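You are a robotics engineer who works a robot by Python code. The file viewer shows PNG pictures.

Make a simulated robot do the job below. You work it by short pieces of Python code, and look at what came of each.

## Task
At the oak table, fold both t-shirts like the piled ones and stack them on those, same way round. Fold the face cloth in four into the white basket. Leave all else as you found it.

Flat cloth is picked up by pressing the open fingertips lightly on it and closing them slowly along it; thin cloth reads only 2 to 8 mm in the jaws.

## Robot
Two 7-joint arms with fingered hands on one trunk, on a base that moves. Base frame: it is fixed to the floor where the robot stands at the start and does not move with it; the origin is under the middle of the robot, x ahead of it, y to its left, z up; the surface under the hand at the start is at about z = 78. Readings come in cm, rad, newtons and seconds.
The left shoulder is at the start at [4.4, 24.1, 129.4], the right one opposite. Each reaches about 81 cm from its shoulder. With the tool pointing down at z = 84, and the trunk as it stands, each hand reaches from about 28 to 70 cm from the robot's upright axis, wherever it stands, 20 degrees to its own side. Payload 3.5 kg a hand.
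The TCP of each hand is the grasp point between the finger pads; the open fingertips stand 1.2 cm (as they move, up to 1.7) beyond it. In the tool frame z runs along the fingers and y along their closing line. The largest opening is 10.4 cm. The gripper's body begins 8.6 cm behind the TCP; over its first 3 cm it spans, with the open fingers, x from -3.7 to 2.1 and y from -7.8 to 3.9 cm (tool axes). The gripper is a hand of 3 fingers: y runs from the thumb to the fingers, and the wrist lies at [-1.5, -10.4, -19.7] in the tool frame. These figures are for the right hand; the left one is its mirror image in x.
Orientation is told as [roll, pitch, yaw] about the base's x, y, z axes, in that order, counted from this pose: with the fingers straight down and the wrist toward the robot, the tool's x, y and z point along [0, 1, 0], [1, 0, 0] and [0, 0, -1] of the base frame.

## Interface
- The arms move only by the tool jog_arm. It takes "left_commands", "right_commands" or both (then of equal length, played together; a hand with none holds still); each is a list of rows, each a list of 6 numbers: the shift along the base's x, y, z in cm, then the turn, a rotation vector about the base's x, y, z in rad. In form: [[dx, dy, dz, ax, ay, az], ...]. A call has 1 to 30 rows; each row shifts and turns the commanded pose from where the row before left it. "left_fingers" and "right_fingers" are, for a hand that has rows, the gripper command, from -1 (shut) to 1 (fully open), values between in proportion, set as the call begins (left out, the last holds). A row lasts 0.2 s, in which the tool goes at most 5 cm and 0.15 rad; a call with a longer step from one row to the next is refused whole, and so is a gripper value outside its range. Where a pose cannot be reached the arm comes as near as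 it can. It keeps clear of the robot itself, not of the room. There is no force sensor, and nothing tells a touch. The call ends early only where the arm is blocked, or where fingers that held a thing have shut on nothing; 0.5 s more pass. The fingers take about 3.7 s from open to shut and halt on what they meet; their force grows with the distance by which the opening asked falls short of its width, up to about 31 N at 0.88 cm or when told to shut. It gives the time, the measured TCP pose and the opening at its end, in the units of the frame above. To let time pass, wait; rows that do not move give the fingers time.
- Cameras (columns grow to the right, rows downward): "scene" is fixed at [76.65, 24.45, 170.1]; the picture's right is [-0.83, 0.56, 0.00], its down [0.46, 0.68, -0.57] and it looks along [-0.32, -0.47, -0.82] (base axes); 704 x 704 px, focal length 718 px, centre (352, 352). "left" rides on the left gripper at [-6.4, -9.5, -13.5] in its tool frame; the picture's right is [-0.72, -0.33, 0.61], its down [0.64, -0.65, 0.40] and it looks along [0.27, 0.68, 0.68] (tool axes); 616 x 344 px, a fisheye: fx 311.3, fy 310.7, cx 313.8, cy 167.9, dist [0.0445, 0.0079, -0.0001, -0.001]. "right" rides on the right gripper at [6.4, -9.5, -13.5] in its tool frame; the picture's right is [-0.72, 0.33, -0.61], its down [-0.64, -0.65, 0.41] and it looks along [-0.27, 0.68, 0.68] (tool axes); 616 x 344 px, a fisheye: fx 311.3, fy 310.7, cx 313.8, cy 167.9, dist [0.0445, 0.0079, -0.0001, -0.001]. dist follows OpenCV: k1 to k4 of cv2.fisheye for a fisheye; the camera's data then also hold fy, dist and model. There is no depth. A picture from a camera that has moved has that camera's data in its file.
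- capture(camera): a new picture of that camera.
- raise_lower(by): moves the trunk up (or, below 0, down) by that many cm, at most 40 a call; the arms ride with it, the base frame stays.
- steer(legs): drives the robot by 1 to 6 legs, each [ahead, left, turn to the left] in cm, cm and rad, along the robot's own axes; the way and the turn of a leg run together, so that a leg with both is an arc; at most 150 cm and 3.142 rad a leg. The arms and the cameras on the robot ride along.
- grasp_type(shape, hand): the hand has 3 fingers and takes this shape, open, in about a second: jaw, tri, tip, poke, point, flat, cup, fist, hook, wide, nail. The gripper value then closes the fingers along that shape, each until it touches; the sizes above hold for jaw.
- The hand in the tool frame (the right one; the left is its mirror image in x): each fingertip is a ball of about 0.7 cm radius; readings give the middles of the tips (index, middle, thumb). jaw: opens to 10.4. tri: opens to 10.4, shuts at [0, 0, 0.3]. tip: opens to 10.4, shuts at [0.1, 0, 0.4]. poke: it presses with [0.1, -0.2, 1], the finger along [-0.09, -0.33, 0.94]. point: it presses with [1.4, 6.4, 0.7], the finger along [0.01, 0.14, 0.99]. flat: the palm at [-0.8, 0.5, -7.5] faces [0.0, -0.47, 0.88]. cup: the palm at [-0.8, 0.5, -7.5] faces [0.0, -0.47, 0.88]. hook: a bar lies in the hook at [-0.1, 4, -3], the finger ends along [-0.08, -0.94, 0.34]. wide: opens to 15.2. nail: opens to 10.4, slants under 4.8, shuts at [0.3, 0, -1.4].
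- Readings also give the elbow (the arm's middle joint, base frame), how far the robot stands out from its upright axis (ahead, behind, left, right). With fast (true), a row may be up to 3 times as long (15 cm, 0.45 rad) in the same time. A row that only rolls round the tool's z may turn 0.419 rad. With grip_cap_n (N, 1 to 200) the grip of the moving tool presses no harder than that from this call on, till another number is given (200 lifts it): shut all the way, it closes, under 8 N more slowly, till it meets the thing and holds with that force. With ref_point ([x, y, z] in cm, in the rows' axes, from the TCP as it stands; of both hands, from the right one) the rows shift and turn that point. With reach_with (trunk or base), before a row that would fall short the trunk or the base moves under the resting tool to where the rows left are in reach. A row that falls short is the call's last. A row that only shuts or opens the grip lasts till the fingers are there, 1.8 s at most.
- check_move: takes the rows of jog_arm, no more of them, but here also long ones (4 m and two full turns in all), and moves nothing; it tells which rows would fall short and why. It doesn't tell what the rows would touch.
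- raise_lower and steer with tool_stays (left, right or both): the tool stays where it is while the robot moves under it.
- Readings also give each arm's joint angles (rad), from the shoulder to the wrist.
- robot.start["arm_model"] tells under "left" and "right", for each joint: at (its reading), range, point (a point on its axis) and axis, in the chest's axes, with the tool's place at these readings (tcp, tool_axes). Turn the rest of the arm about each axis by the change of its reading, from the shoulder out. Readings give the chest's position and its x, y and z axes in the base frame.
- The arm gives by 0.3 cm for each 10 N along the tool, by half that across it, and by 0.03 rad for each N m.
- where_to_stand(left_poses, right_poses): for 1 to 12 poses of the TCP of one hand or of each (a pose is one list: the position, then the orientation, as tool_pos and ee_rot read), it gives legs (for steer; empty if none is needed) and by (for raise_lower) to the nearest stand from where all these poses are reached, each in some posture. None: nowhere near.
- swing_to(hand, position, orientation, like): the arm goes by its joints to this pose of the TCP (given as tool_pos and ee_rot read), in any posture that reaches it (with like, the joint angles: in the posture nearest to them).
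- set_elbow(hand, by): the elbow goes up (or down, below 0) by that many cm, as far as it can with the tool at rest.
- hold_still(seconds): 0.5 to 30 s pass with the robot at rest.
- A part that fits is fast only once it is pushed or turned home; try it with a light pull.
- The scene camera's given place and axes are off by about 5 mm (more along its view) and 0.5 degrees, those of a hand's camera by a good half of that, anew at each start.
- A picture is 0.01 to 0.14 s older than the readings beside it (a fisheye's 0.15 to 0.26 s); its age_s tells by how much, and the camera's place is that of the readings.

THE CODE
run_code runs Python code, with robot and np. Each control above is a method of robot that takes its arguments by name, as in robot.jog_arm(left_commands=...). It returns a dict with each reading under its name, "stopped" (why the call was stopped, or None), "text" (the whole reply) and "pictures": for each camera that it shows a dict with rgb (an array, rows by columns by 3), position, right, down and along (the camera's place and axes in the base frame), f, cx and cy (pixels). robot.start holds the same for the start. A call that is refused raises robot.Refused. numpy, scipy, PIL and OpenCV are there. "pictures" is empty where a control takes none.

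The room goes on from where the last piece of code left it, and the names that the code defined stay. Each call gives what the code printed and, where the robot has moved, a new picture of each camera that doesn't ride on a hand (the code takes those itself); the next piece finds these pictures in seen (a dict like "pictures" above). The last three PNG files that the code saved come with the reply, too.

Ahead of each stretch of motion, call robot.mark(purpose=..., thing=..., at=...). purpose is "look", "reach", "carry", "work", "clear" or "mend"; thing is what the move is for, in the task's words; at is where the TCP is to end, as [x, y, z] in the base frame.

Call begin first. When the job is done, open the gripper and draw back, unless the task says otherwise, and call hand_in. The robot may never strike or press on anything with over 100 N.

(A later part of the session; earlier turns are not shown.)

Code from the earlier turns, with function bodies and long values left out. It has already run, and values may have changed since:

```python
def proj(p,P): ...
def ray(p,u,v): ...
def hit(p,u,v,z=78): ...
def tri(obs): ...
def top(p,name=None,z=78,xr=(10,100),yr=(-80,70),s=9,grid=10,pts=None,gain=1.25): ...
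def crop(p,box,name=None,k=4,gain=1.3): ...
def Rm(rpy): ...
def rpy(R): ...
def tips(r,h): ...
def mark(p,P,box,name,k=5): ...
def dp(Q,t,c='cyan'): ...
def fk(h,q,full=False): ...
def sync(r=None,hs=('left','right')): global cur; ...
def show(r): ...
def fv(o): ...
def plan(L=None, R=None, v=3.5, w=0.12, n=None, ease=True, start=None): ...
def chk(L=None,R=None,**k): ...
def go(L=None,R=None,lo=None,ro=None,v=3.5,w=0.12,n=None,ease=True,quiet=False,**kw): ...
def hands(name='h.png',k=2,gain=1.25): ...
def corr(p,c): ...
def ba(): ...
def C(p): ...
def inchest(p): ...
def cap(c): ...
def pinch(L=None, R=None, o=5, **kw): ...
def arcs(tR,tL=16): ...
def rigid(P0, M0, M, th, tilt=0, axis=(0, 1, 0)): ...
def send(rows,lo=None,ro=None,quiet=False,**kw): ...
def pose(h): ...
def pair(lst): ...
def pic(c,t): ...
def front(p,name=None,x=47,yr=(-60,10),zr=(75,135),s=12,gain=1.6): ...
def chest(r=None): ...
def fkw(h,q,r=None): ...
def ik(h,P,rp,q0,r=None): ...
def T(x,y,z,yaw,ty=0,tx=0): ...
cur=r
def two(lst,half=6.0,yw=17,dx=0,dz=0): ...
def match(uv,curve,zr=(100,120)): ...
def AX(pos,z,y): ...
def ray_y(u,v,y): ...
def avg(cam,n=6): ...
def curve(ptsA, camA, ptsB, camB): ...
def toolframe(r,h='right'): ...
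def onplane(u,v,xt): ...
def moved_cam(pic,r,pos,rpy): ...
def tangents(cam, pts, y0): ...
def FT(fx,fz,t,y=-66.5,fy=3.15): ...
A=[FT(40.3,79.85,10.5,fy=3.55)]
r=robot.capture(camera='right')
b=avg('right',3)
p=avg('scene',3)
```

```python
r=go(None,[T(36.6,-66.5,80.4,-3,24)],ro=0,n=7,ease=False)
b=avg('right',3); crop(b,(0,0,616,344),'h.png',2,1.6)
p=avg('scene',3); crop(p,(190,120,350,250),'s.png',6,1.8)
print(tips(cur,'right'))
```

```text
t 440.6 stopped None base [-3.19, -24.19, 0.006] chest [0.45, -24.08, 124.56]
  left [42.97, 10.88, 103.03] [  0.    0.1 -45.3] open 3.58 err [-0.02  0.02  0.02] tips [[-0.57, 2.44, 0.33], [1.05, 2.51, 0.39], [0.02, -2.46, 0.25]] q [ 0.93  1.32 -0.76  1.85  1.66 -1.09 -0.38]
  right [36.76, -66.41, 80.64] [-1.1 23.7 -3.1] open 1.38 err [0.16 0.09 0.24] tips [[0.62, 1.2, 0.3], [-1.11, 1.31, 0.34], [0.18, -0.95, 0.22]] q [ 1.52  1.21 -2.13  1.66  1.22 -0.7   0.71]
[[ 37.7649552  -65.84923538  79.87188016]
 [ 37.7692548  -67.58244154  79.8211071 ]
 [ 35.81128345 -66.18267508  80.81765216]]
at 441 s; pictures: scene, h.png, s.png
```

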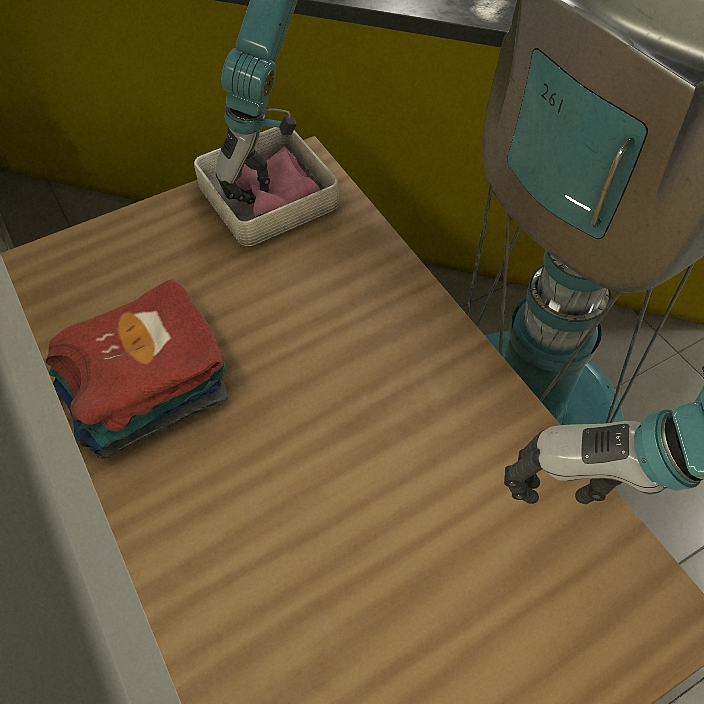

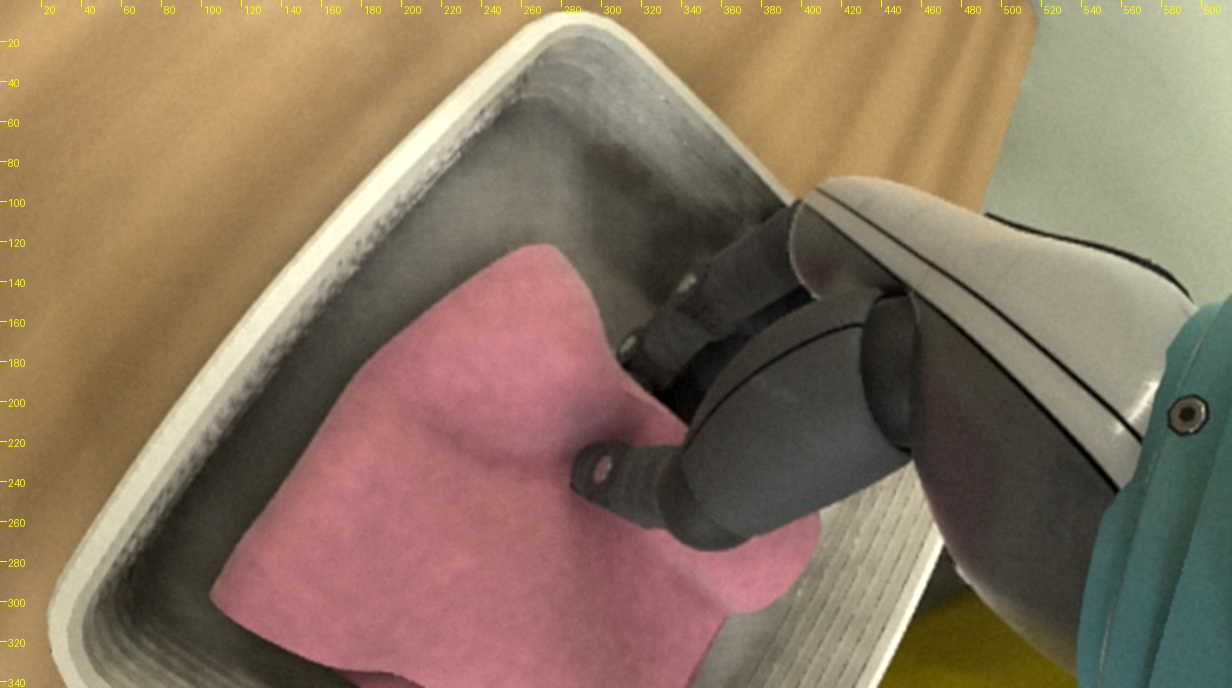

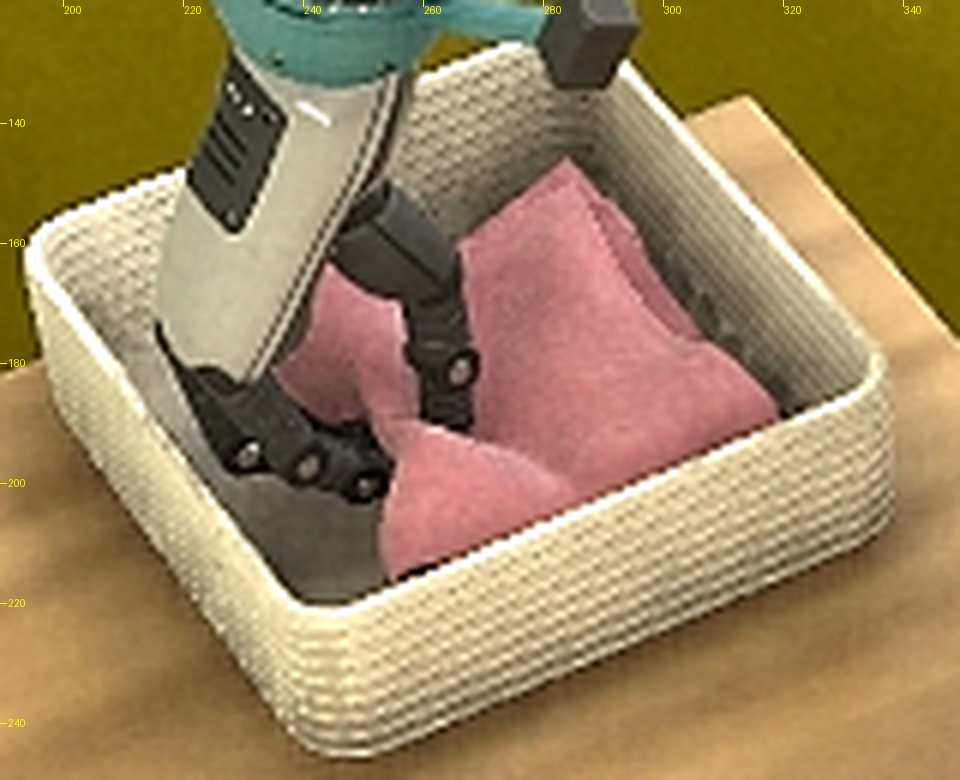

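```python
W=[T(36,-66.5,83.5,-3,26),T(33.5,-66.5,90,-3,29),T(30.5,-66.5,97,-3,32),T(22.5,-66.2,97.5,-3,35)]
W2=[T(22.3,-66.2,92,-3,35),T(26,-66.4,88.5,-3,33),T(31,-66.6,85.2,-3,28),T(35.5,-66.8,83.3,-3,20),T(38.6,-67,82.3,-3,10)]
if chk(None,W+W2,v=2.0,w=0.1):
    robot.mark(purpose='mend',thing='face cloth',at=[38.6,-67,82.3])
    r=go(None,W,v=2.0,w=0.1)
    b=avg('right',3); crop(b,(0,0,616,344),'h.png',2,1.4)
    p=avg('scene',3); crop(p,(190,40,400,250),'s.png',5,1.6)
```

```text
27 rows: every row is in reach
t 444.1 stopped None base [-3.19, -24.18, 0.006] chest [0.47, -24.09, 124.44]
  left [42.96, 10.88, 103.06] [  0.    0.1 -45.3] open 3.58 err [-0.03  0.02  0.05] tips [[-0.57, 2.44, 0.33], [1.05, 2.51, 0.39], [0.02, -2.46, 0.25]] q [ 0.93  1.32 -0.76  1.85  1.66 -1.1  -0.38]
  right [22.49, -66.19, 97.62] [-2.2 34.6 -3.8] open 1.06 err [-0.01  0.01  0.12] tips [[0.58, 1.06, 0.3], [-1.11, 1.13, 0.25], [0.18, -1.04, 0.24]] q [ 1.85  1.77 -1.9   2.27  1.4  -1.46  0.56]
at 444 s; pictures: scene, h.png, s.png
```

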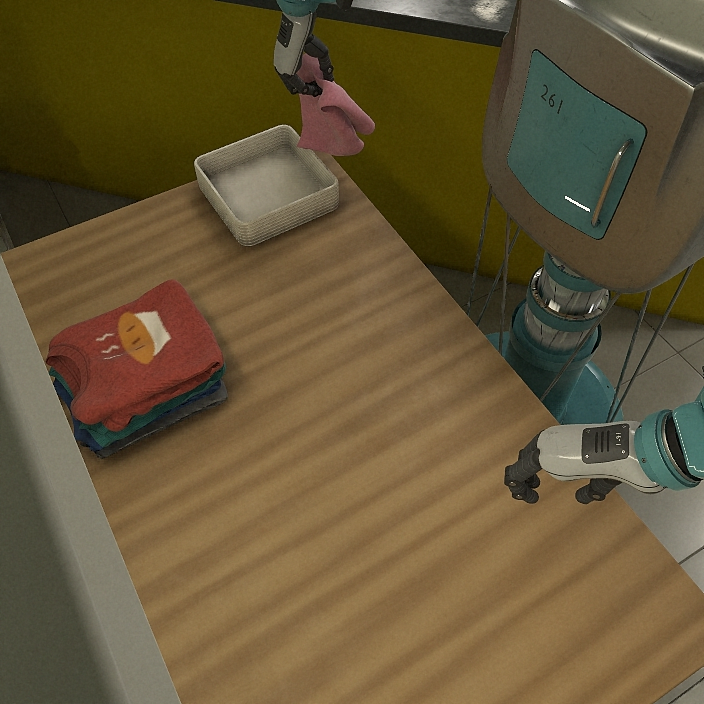

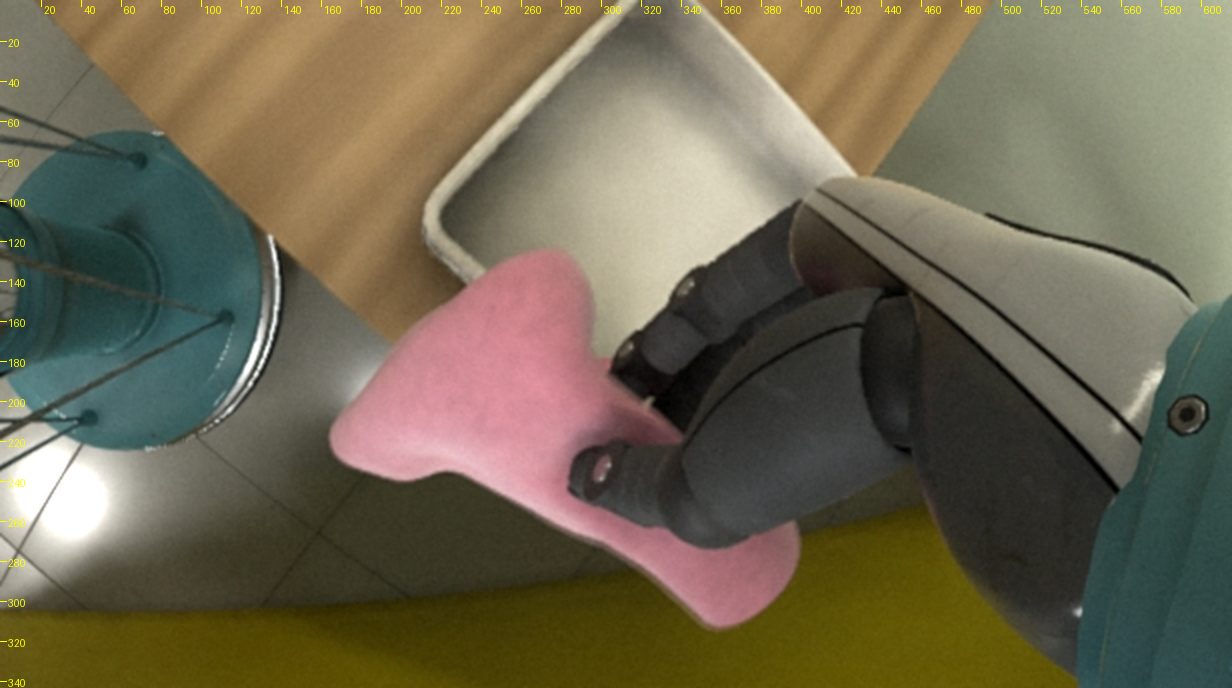

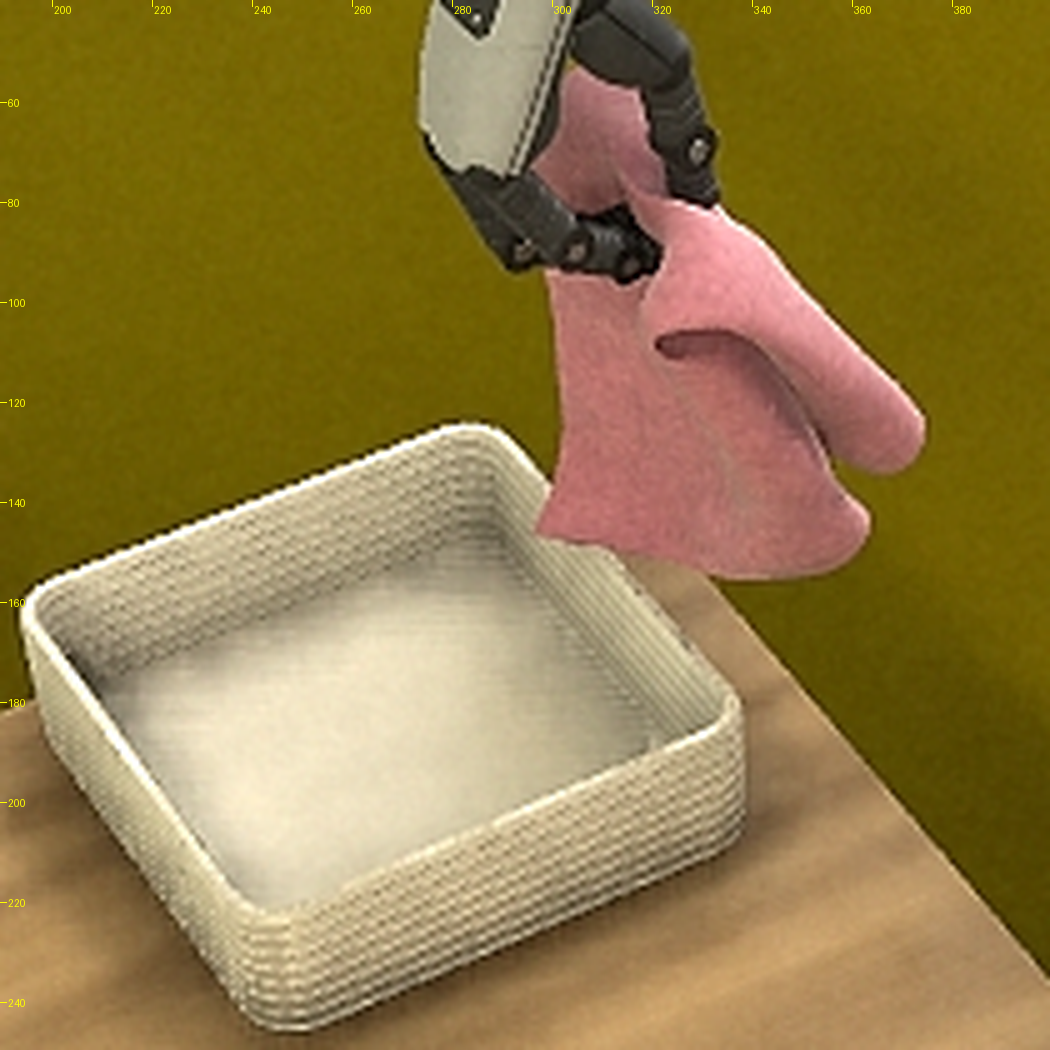

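```python
b=avg('right',4);p=avg('scene',4)
for uv in[(297,146),(311,149),(325,153),(340,155),(355,153),(363,143),(302,120),(299,95)]:
    print(uv,[hit(C(p),*uv,z).round(1).tolist() for z in(84,86,88,92)])
for uv in[(296,178),(305,178)]:
    print('R',uv,[hit(C(b),*uv,z).round(1).tolist() for z in(84,86,88)])
crop(b,(260,140,380,250),'z.png',8,1.3)
top(C(p),'t.png',z=84.0,xr=(18,48),yr=(-82,-52),s=30,grid=2,gain=1.2)
```

```text
(297, 146) [[26.8, -69.3, 84.0], [28.0, -67.2, 86.0], [29.1, -65.0, 88.0], [31.4, -60.6, 92.0]]
(311, 149) [[25.1, -67.2, 84.0], [26.3, -65.1, 86.0], [27.5, -63.0, 88.0], [29.9, -58.7, 92.0]]
(325, 153) [[23.6, -64.9, 84.0], [24.8, -62.8, 86.0], [26.1, -60.7, 88.0], [28.5, -56.6, 92.0]]
(340, 155) [[21.7, -62.9, 84.0], [22.9, -60.9, 86.0], [24.2, -58.8, 88.0], [26.8, -54.8, 92.0]]
(355, 153) [[19.1, -61.8, 84.0], [20.4, -59.8, 86.0], [21.8, -57.8, 88.0], [24.5, -53.8, 92.0]]
(363, 143) [[16.4, -63.3, 84.0], [17.8, -61.3, 86.0], [19.2, -59.2, 88.0], [22.0, -55.2, 92.0]]
(302, 120) [[22.2, -75.2, 84.0], [23.4, -72.9, 86.0], [24.7, -70.6, 88.0], [27.2, -65.9, 92.0]]
(299, 95) [[18.7, -82.0, 84.0], [20.0, -79.6, 86.0], [21.4, -77.1, 88.0], [24.1, -72.1, 92.0]]
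R (296, 178) [[25.7, -68.1, 84.0], [25.5, -67.5, 86.0], [25.3, -66.9, 88.0]]
R (305, 178) [[26.3, -68.9, 84.0], [26.0, -68.2, 86.0], [25.8, -67.6, 88.0]]
at 444 s; pictures: z.png, t.png
```

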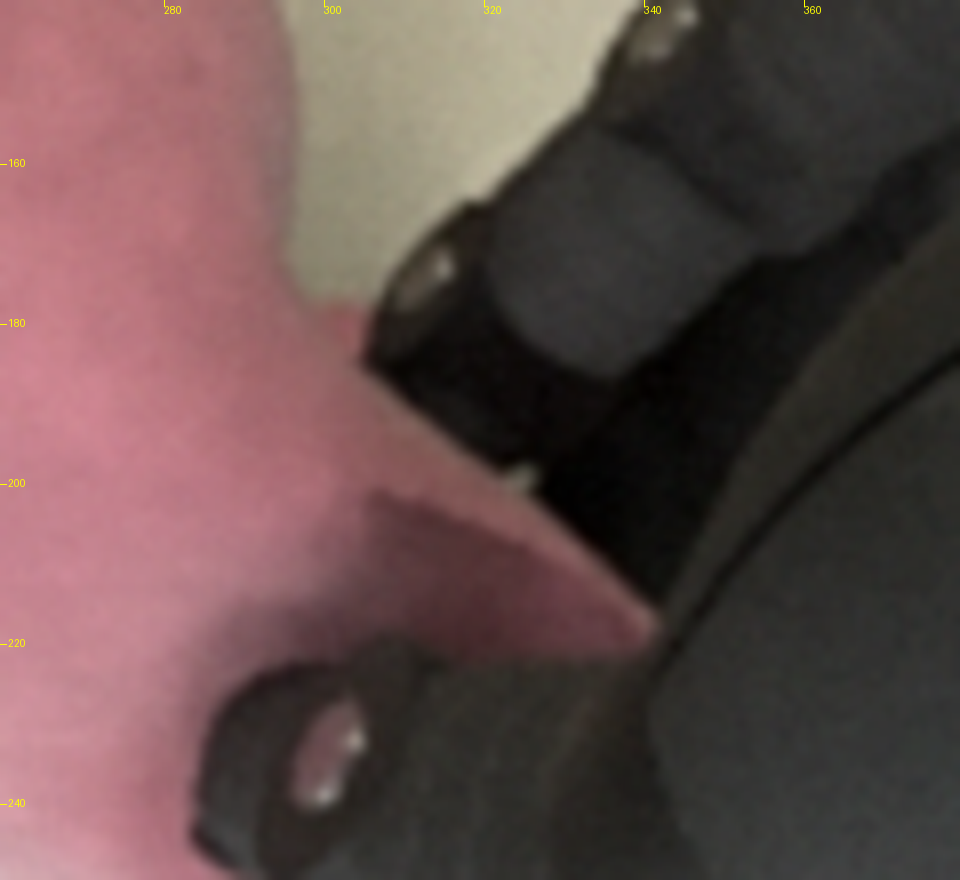

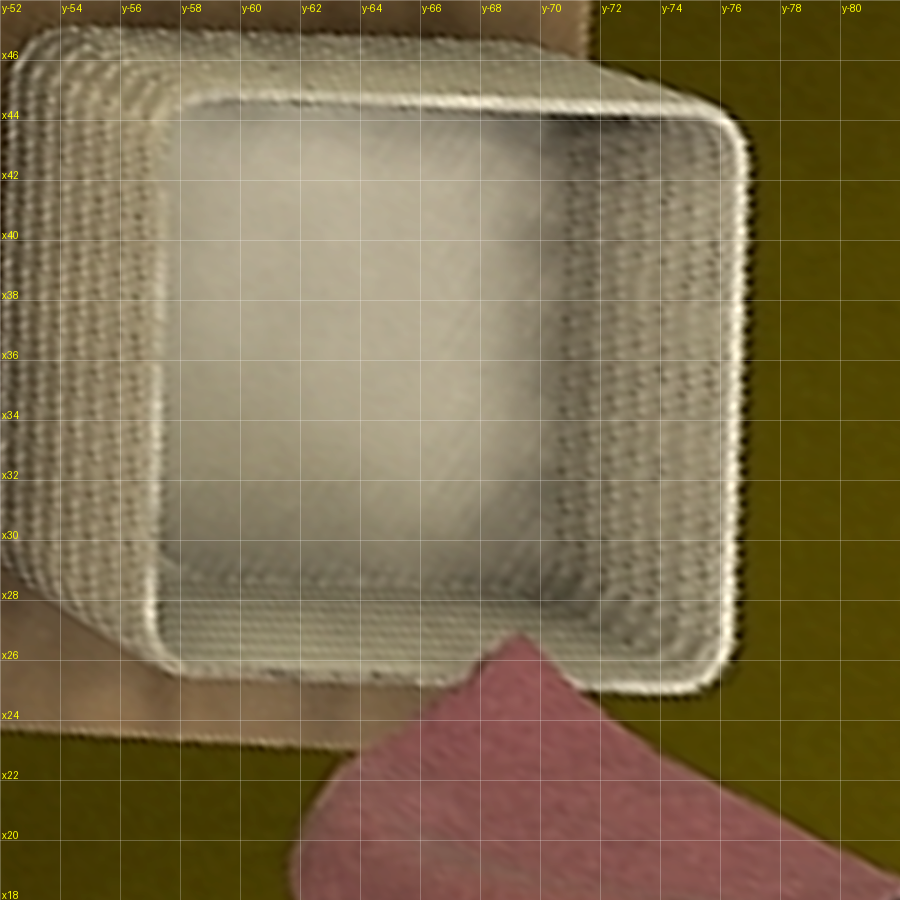

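```python
W=[T(21.5,-66.4,99.5,-3,37),T(20.3,-66.6,98.5,-3,38)]
if chk(None,W,v=1.0,w=0.1):
    r=go(None,W,v=1.0,w=0.1)
    b=avg('right',3); crop(b,(0,0,616,344),'h.png',2,1.4)
    p=avg('scene',3); crop(p,(190,30,410,250),'s.png',5,1.6)
```

```text
6 rows: every row is in reach
t 446.2 stopped None base [-3.19, -24.18, 0.006] chest [0.5, -24.09, 124.44]
  left [42.98, 10.88, 103.03] [  0.    0.1 -45.3] open 3.58 err [-0.01  0.02  0.02] tips [[-0.57, 2.44, 0.33], [1.05, 2.51, 0.39], [0.02, -2.46, 0.25]] q [ 0.93  1.32 -0.76  1.85  1.66 -1.1  -0.38]
  right [20.32, -66.61, 98.59] [-2.5 38.  -3.6] open 1.06 err [ 0.02 -0.01  0.09] tips [[0.58, 1.06, 0.3], [-1.11, 1.13, 0.25], [0.18, -1.04, 0.24]] q [ 1.83  1.81 -1.85  2.29  1.44 -1.54  0.53]
at 447 s; pictures: scene, h.png, s.png
```

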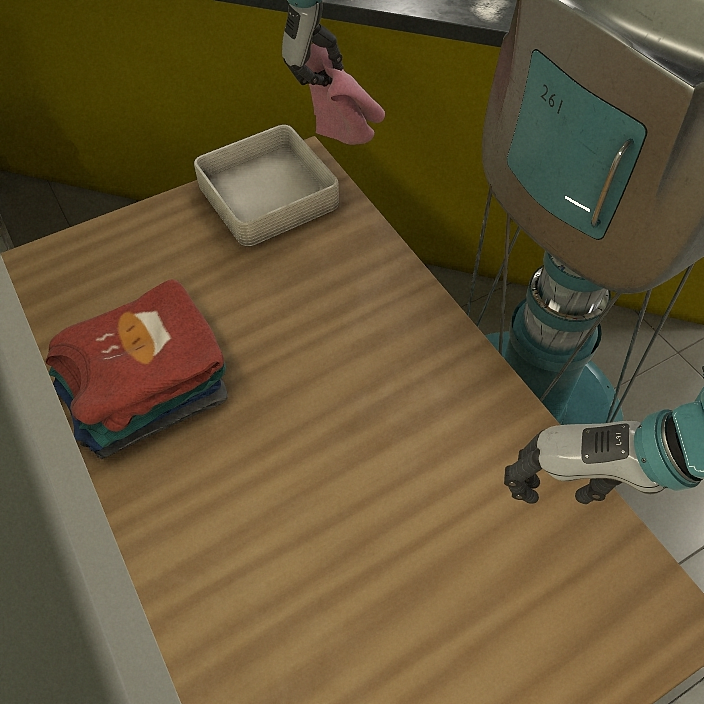

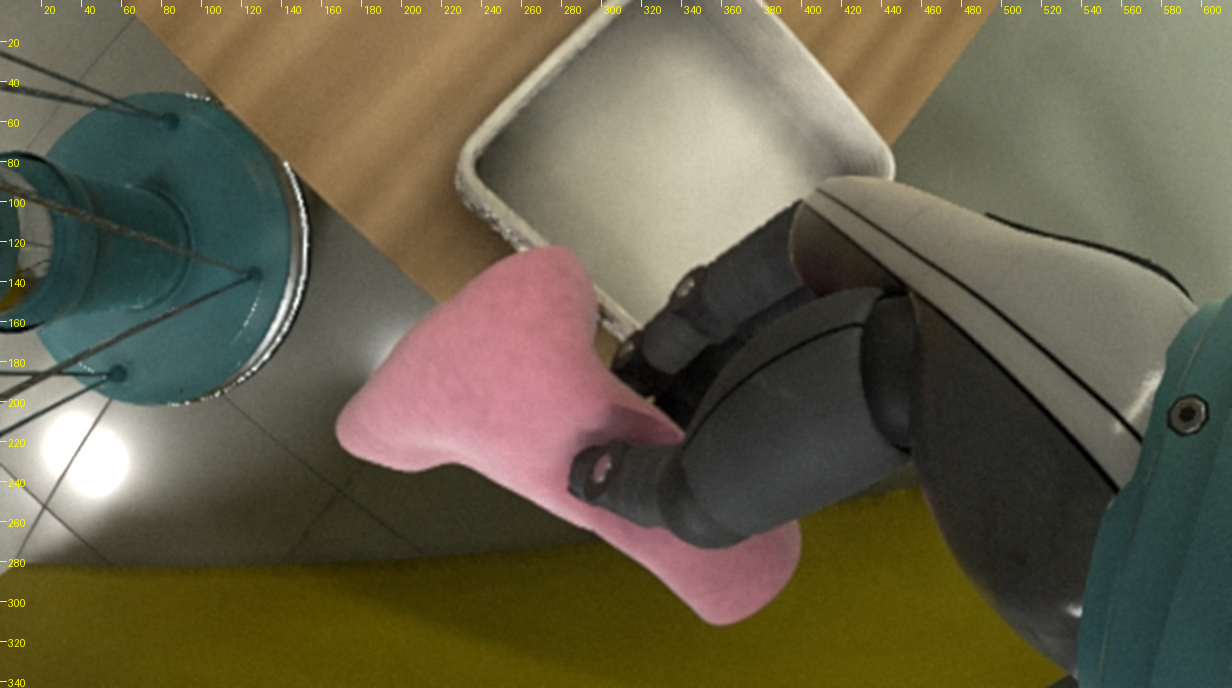

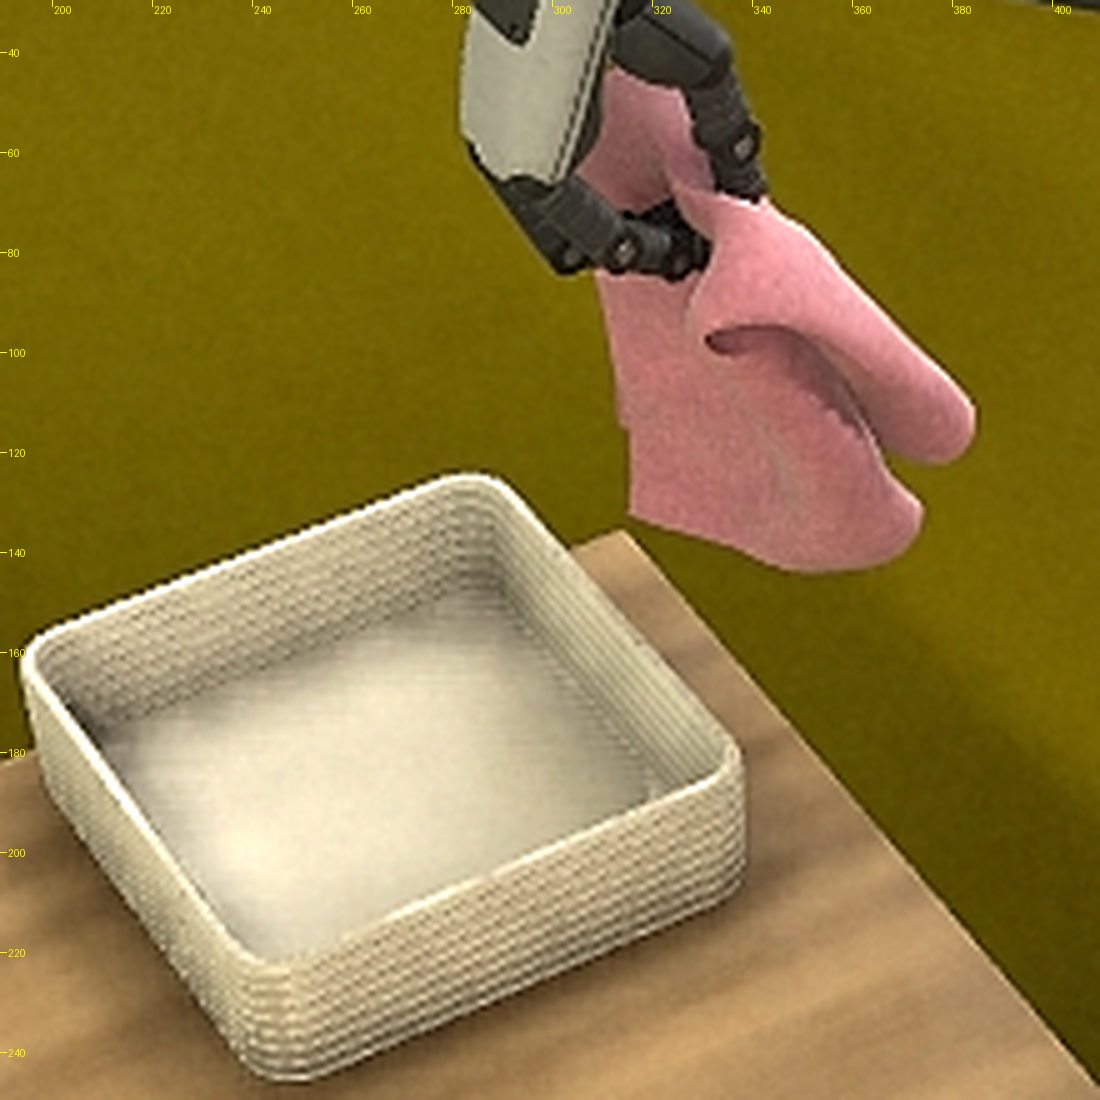

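```python
W2=[T(20.6,-66.6,94.5,-2,37),T(21.8,-66.6,92.3,-2,36),T(25.5,-66.6,90,-2,34),T(29,-66.65,87.2,-2,31),T(33,-66.7,84.8,-2,25),T(36.3,-66.75,83.3,-2,16),T(38.6,-66.8,82.4,-2,6)]
if chk(None,W2,v=1.3,w=0.09):
    r=go(None,W2,v=1.3,w=0.09)
    b=avg('right',3); crop(b,(0,0,616,344),'h.png',2,1.5)
    p=avg('scene',3); crop(p,(180,100,360,260),'s.png',6,1.6)
```

```text
22 rows: every row is in reach
t 452.3 stopped None base [-3.19, -24.18, 0.006] chest [0.47, -24.09, 124.5]
  left [42.97, 10.88, 103.04] [  0.    0.1 -45.3] open 3.58 err [-0.02  0.02  0.03] tips [[-0.57, 2.44, 0.33], [1.05, 2.51, 0.39], [0.02, -2.46, 0.25]] q [ 0.93  1.32 -0.76  1.85  1.66 -1.1  -0.38]
  right [38.61, -66.72, 82.54] [ 0.   5.7 -1.8] open 0.83 err [0.01 0.08 0.14] tips [[0.75, 1.28, 0.51], [-1.06, 1.24, 0.44], [0.19, -0.81, 0.21]] q [ 1.48  1.36 -2.11  1.83  0.66 -0.52  1.11]
at 452 s; pictures: scene, h.png, s.png
```

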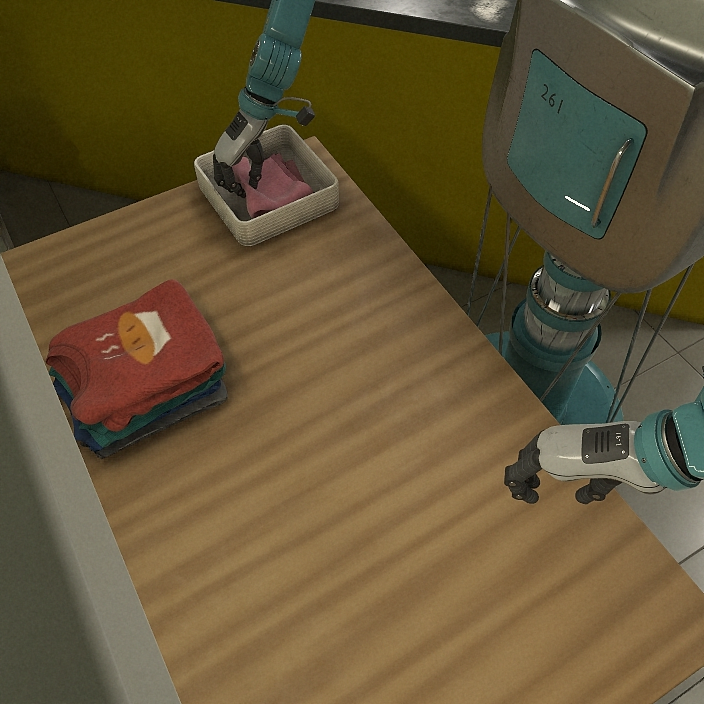

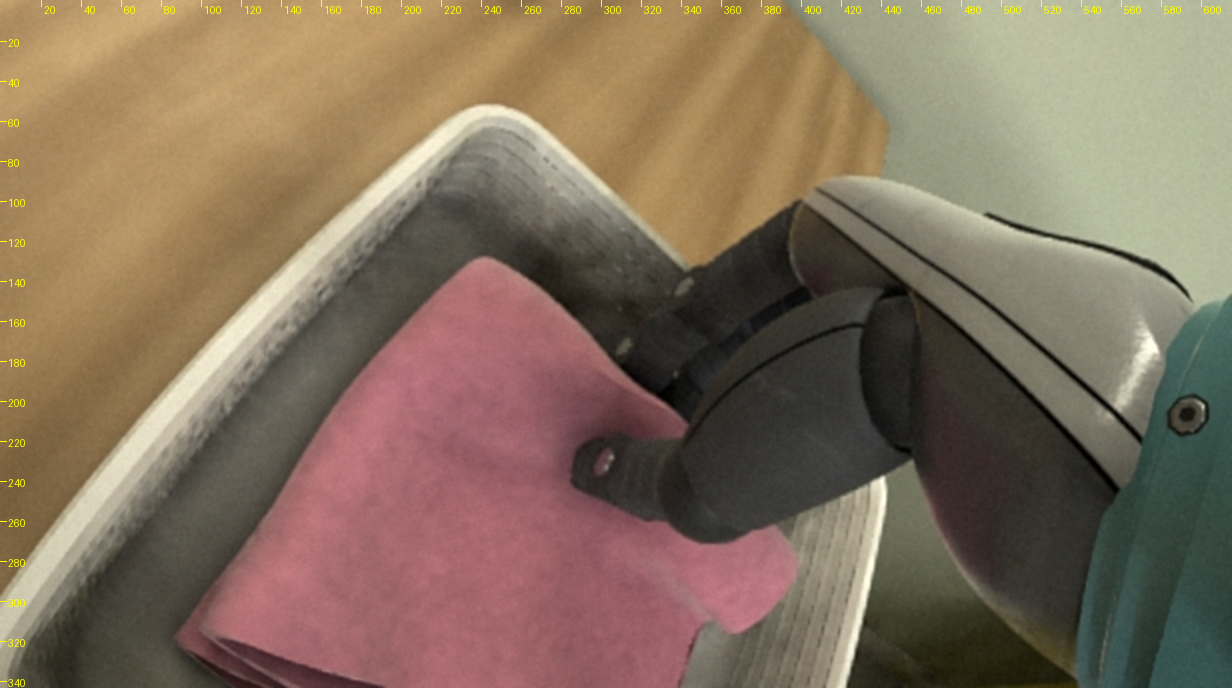

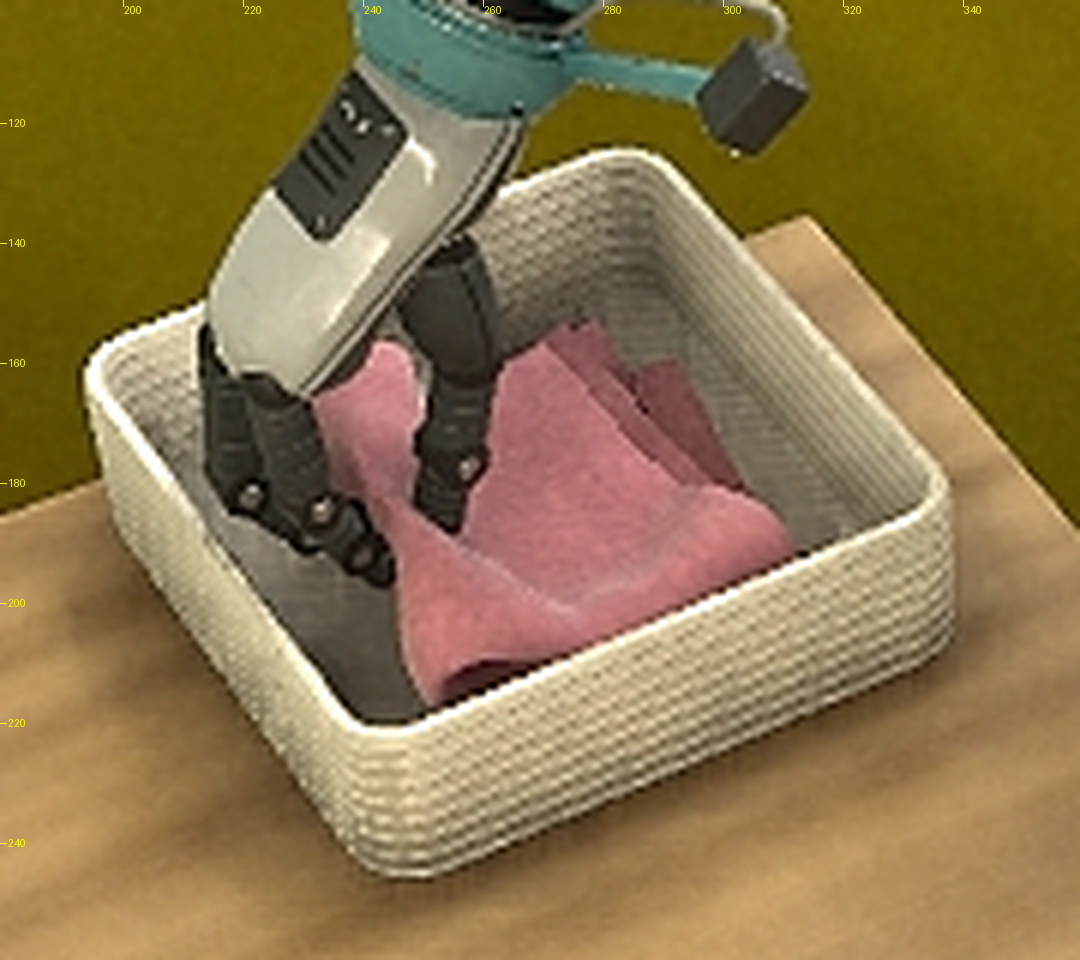

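```python
b=avg('right',6);p=avg('scene',8)
crop(p,(245,140,325,210),'s.png',13,1.9)
for nm,uv,z in[('L1',(270,156.5),81),('L2',(274,153),80.4),('L3',(279,153),79.9),('L4',(292,160),79.3),('L4b',(286,161),79.3),('L4c',(303,181),79.3)]:
    print(nm,hit(C(p),*uv,z).round(1))
print('top left',tri([(C(p),312,191),(C(b),100,314)]))
print('low left',hit(C(b),87,317,80))
print('crease left',tri([(C(p),252,216),(C(b),242,127)]))
top(C(b),'t2.png',z=80.5,xr=(20,48),yr=(-80,-52),s=30,grid=2,gain=1.5)
top(C(p),'t.png',z=80,xr=(20,48),yr=(-80,-52),s=30,grid=2,gain=1.6)
```

```text
L1 [ 30.8 -72.9  81. ]
L2 [ 29.3 -73.9  80.4]
L3 [ 28.3 -74.   79.9]
L4 [ 26.9 -71.5  79.3]
L4b [ 28.  -71.9  79.3]
L4c [ 28.2 -65.4  79.3]
top left (array([ 29.25858092, -60.31373884,  81.29096509]), [array([ 0.4, -0.1]), array([ 1.4, -0.9])])
low left [ 28.58838332 -59.85611702  80.        ]
crease left (array([ 41.53602379, -60.51446788,  81.8102705 ]), [array([-0.9, -0.5]), array([-2.9,  0.3])])
at 452 s; pictures: s.png, t2.png, t.png
```

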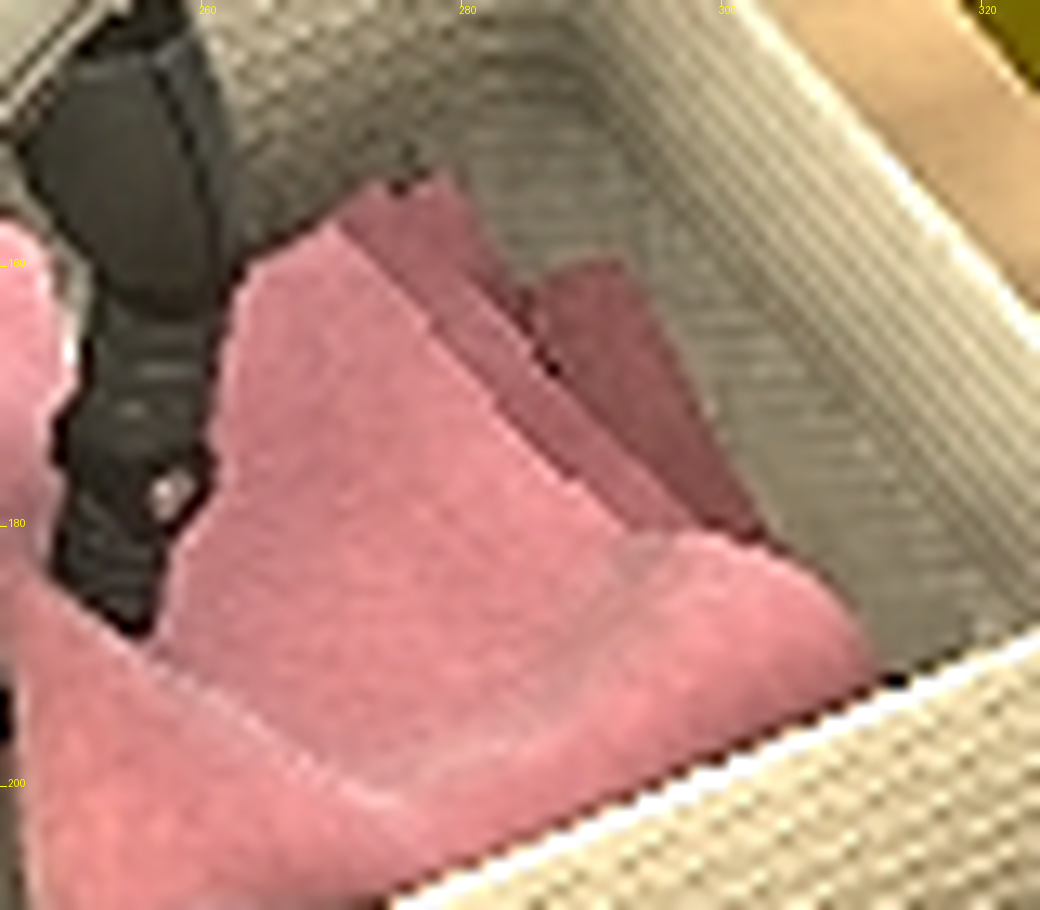

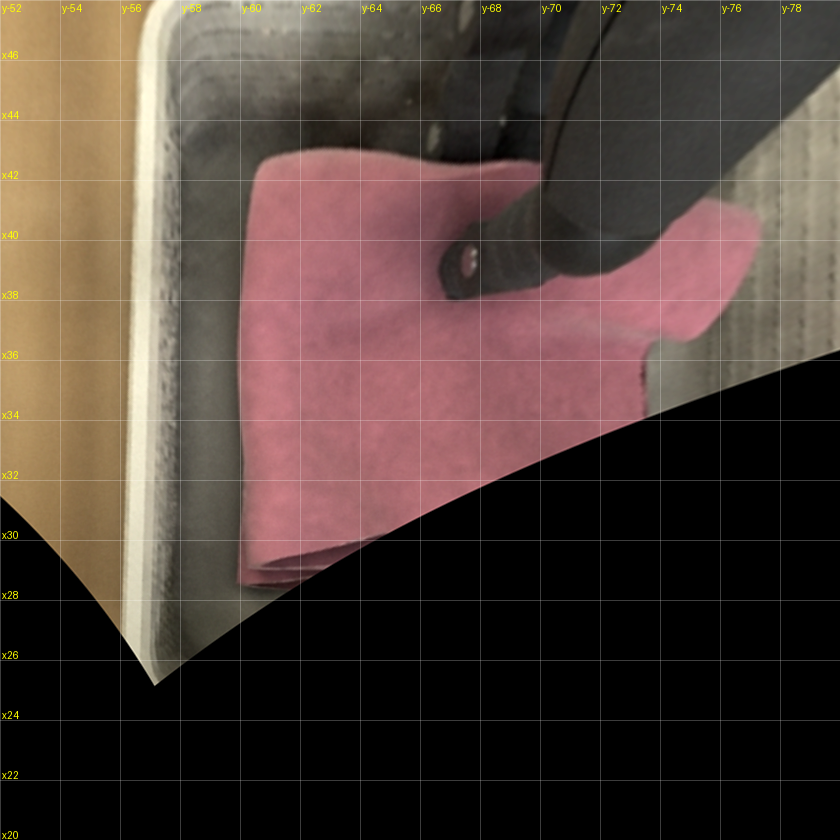

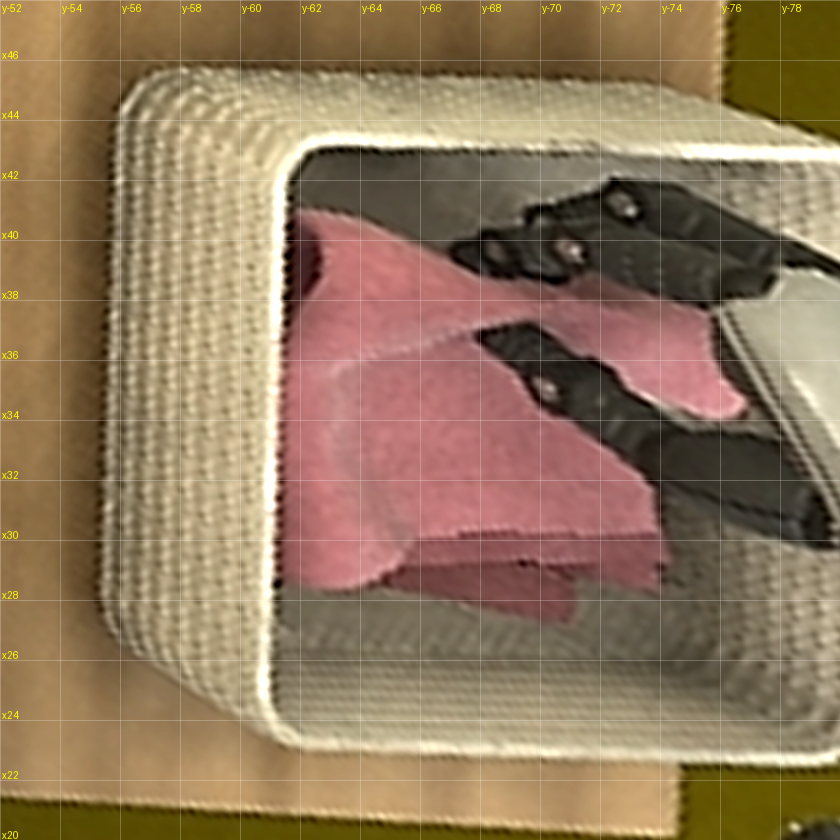

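```python
W1=[T(39.0,-66.8,83.3,-2,-1)]
robot.mark(purpose='clear',thing='face cloth',at=[39,-66.8,83.3])
r=go(None,W1,ro=3.8,n=6,ease=False)
b=avg('right',3); crop(b,(0,0,616,344),'h.png',2,1.5)
p=avg('scene',5); crop(p,(180,100,360,260),'s.png',6,1.6)
```

```text
t 453.7 stopped None base [-3.19, -24.18, 0.006] chest [0.45, -24.1, 124.5]
  left [42.96, 10.87, 103.05] [  0.    0.1 -45.3] open 3.58 err [-0.03  0.01  0.04] tips [[-0.57, 2.44, 0.33], [1.05, 2.51, 0.39], [0.02, -2.46, 0.25]] q [ 0.93  1.32 -0.76  1.85  1.66 -1.1  -0.38]
  right [39.0, -66.76, 83.4] [ 0.2 -1.1 -1.8] open 3.81 err [0.   0.04 0.1 ] tips [[0.65, 2.59, 0.46], [-1.01, 2.67, 0.43], [0.02, -2.74, 0.33]] q [ 1.4   1.42 -2.04  1.88  0.37 -0.48  1.34]
at 454 s; pictures: scene, h.png, s.png
```

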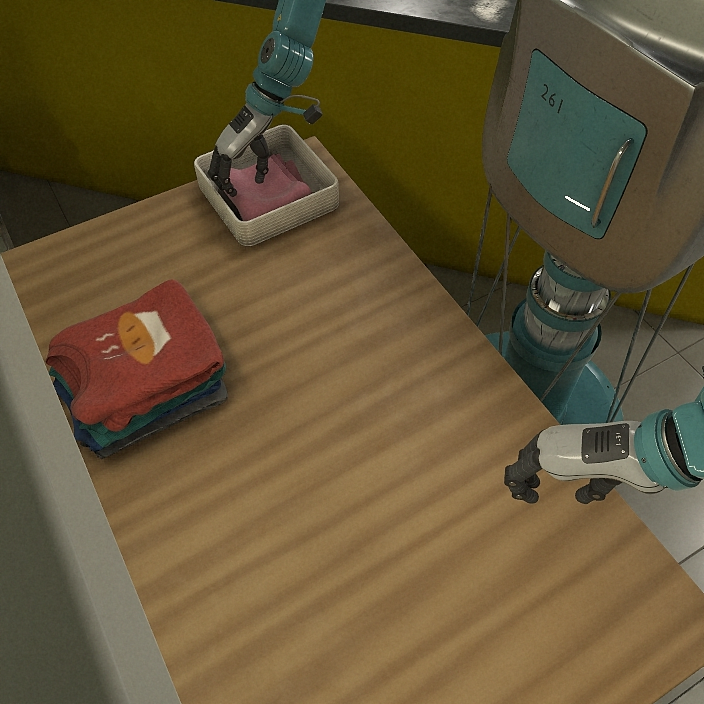

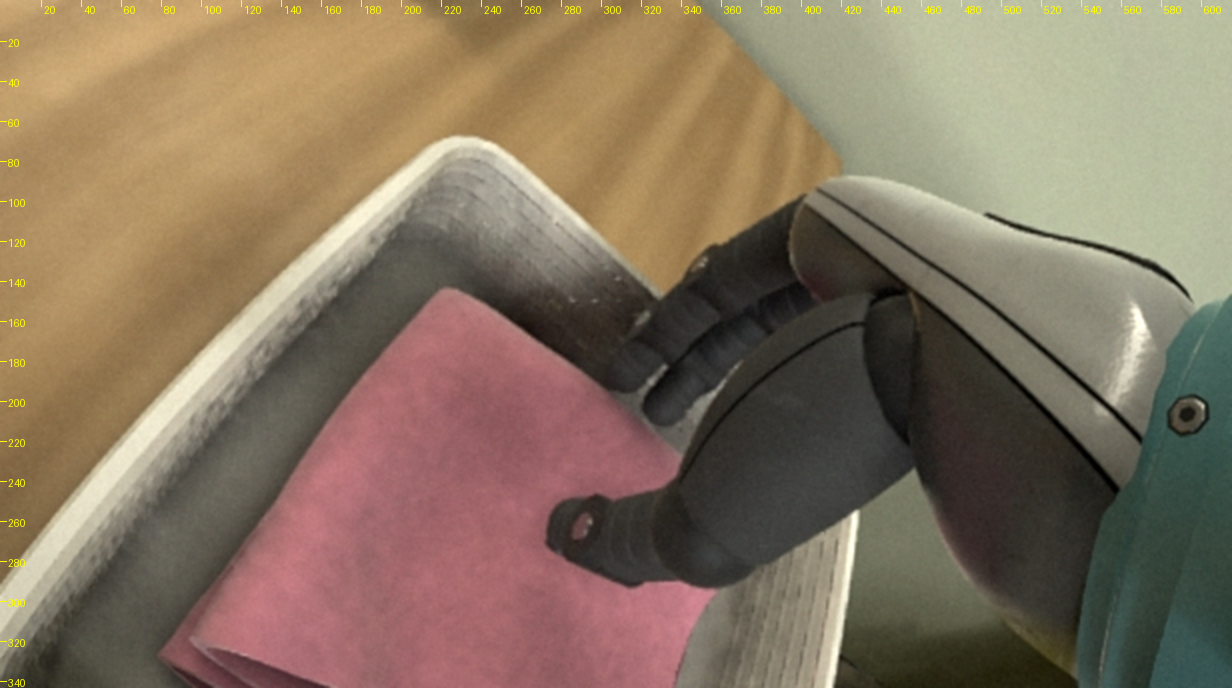

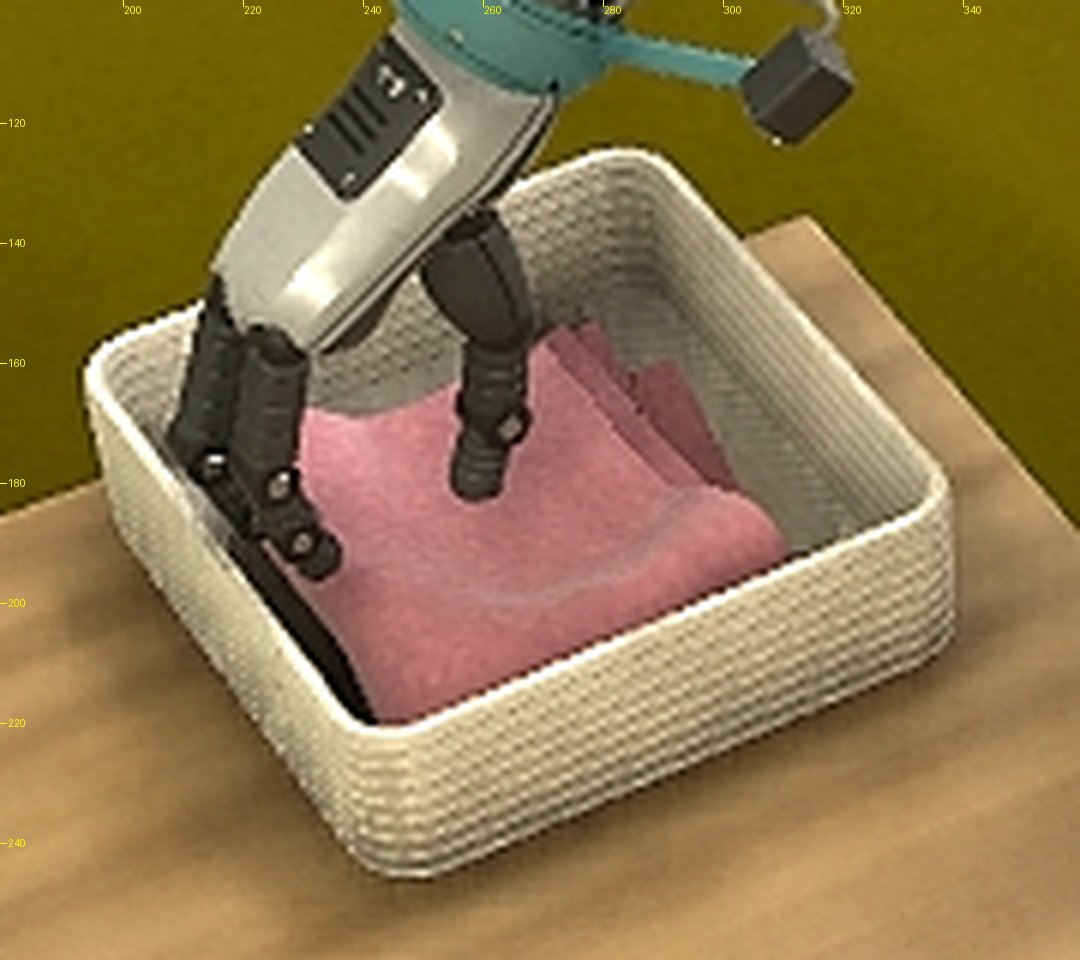

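```python
W=[T(38,-66.9,85.8,-2,-2),T(34.5,-68,89,-2,-4),T(30,-70,90,-2,-6)]
if chk(None,W,v=2.0):
    robot.mark(purpose='clear',thing='face cloth',at=[30,-70,90])
    r=go(None,W,v=2.0)
    b=avg('right',5); crop(b,(60,80,380,344),'z.png',4,1.6)
    p=avg('scene',5); top(C(b),'t2.png',z=80.3,xr=(20,48),yr=(-80,-52),s=30,grid=2,gain=1.5)
    crop(p,(180,100,360,260),'s.png',6,1.6)
```

```text
8 rows: every row is in reach
t 455.7 stopped None base [-3.19, -24.18, 0.006] chest [0.46, -24.09, 124.5]
  left [42.96, 10.88, 103.04] [  0.    0.1 -45.3] open 3.58 err [-0.03  0.02  0.03] tips [[-0.57, 2.44, 0.33], [1.05, 2.51, 0.39], [0.02, -2.46, 0.25]] q [ 0.93  1.32 -0.76  1.85  1.66 -1.1  -0.38]
  right [30.0, -69.91, 90.08] [ 0.5 -6.2 -1.9] open 3.78 err [0.   0.09 0.08] tips [[0.65, 2.59, 0.46], [-1.01, 2.67, 0.43], [0.02, -2.74, 0.33]] q [ 1.41  1.89 -2.    2.2   0.36 -0.4   1.13]
at 456 s; pictures: scene, z.png, t2.png, s.png
```

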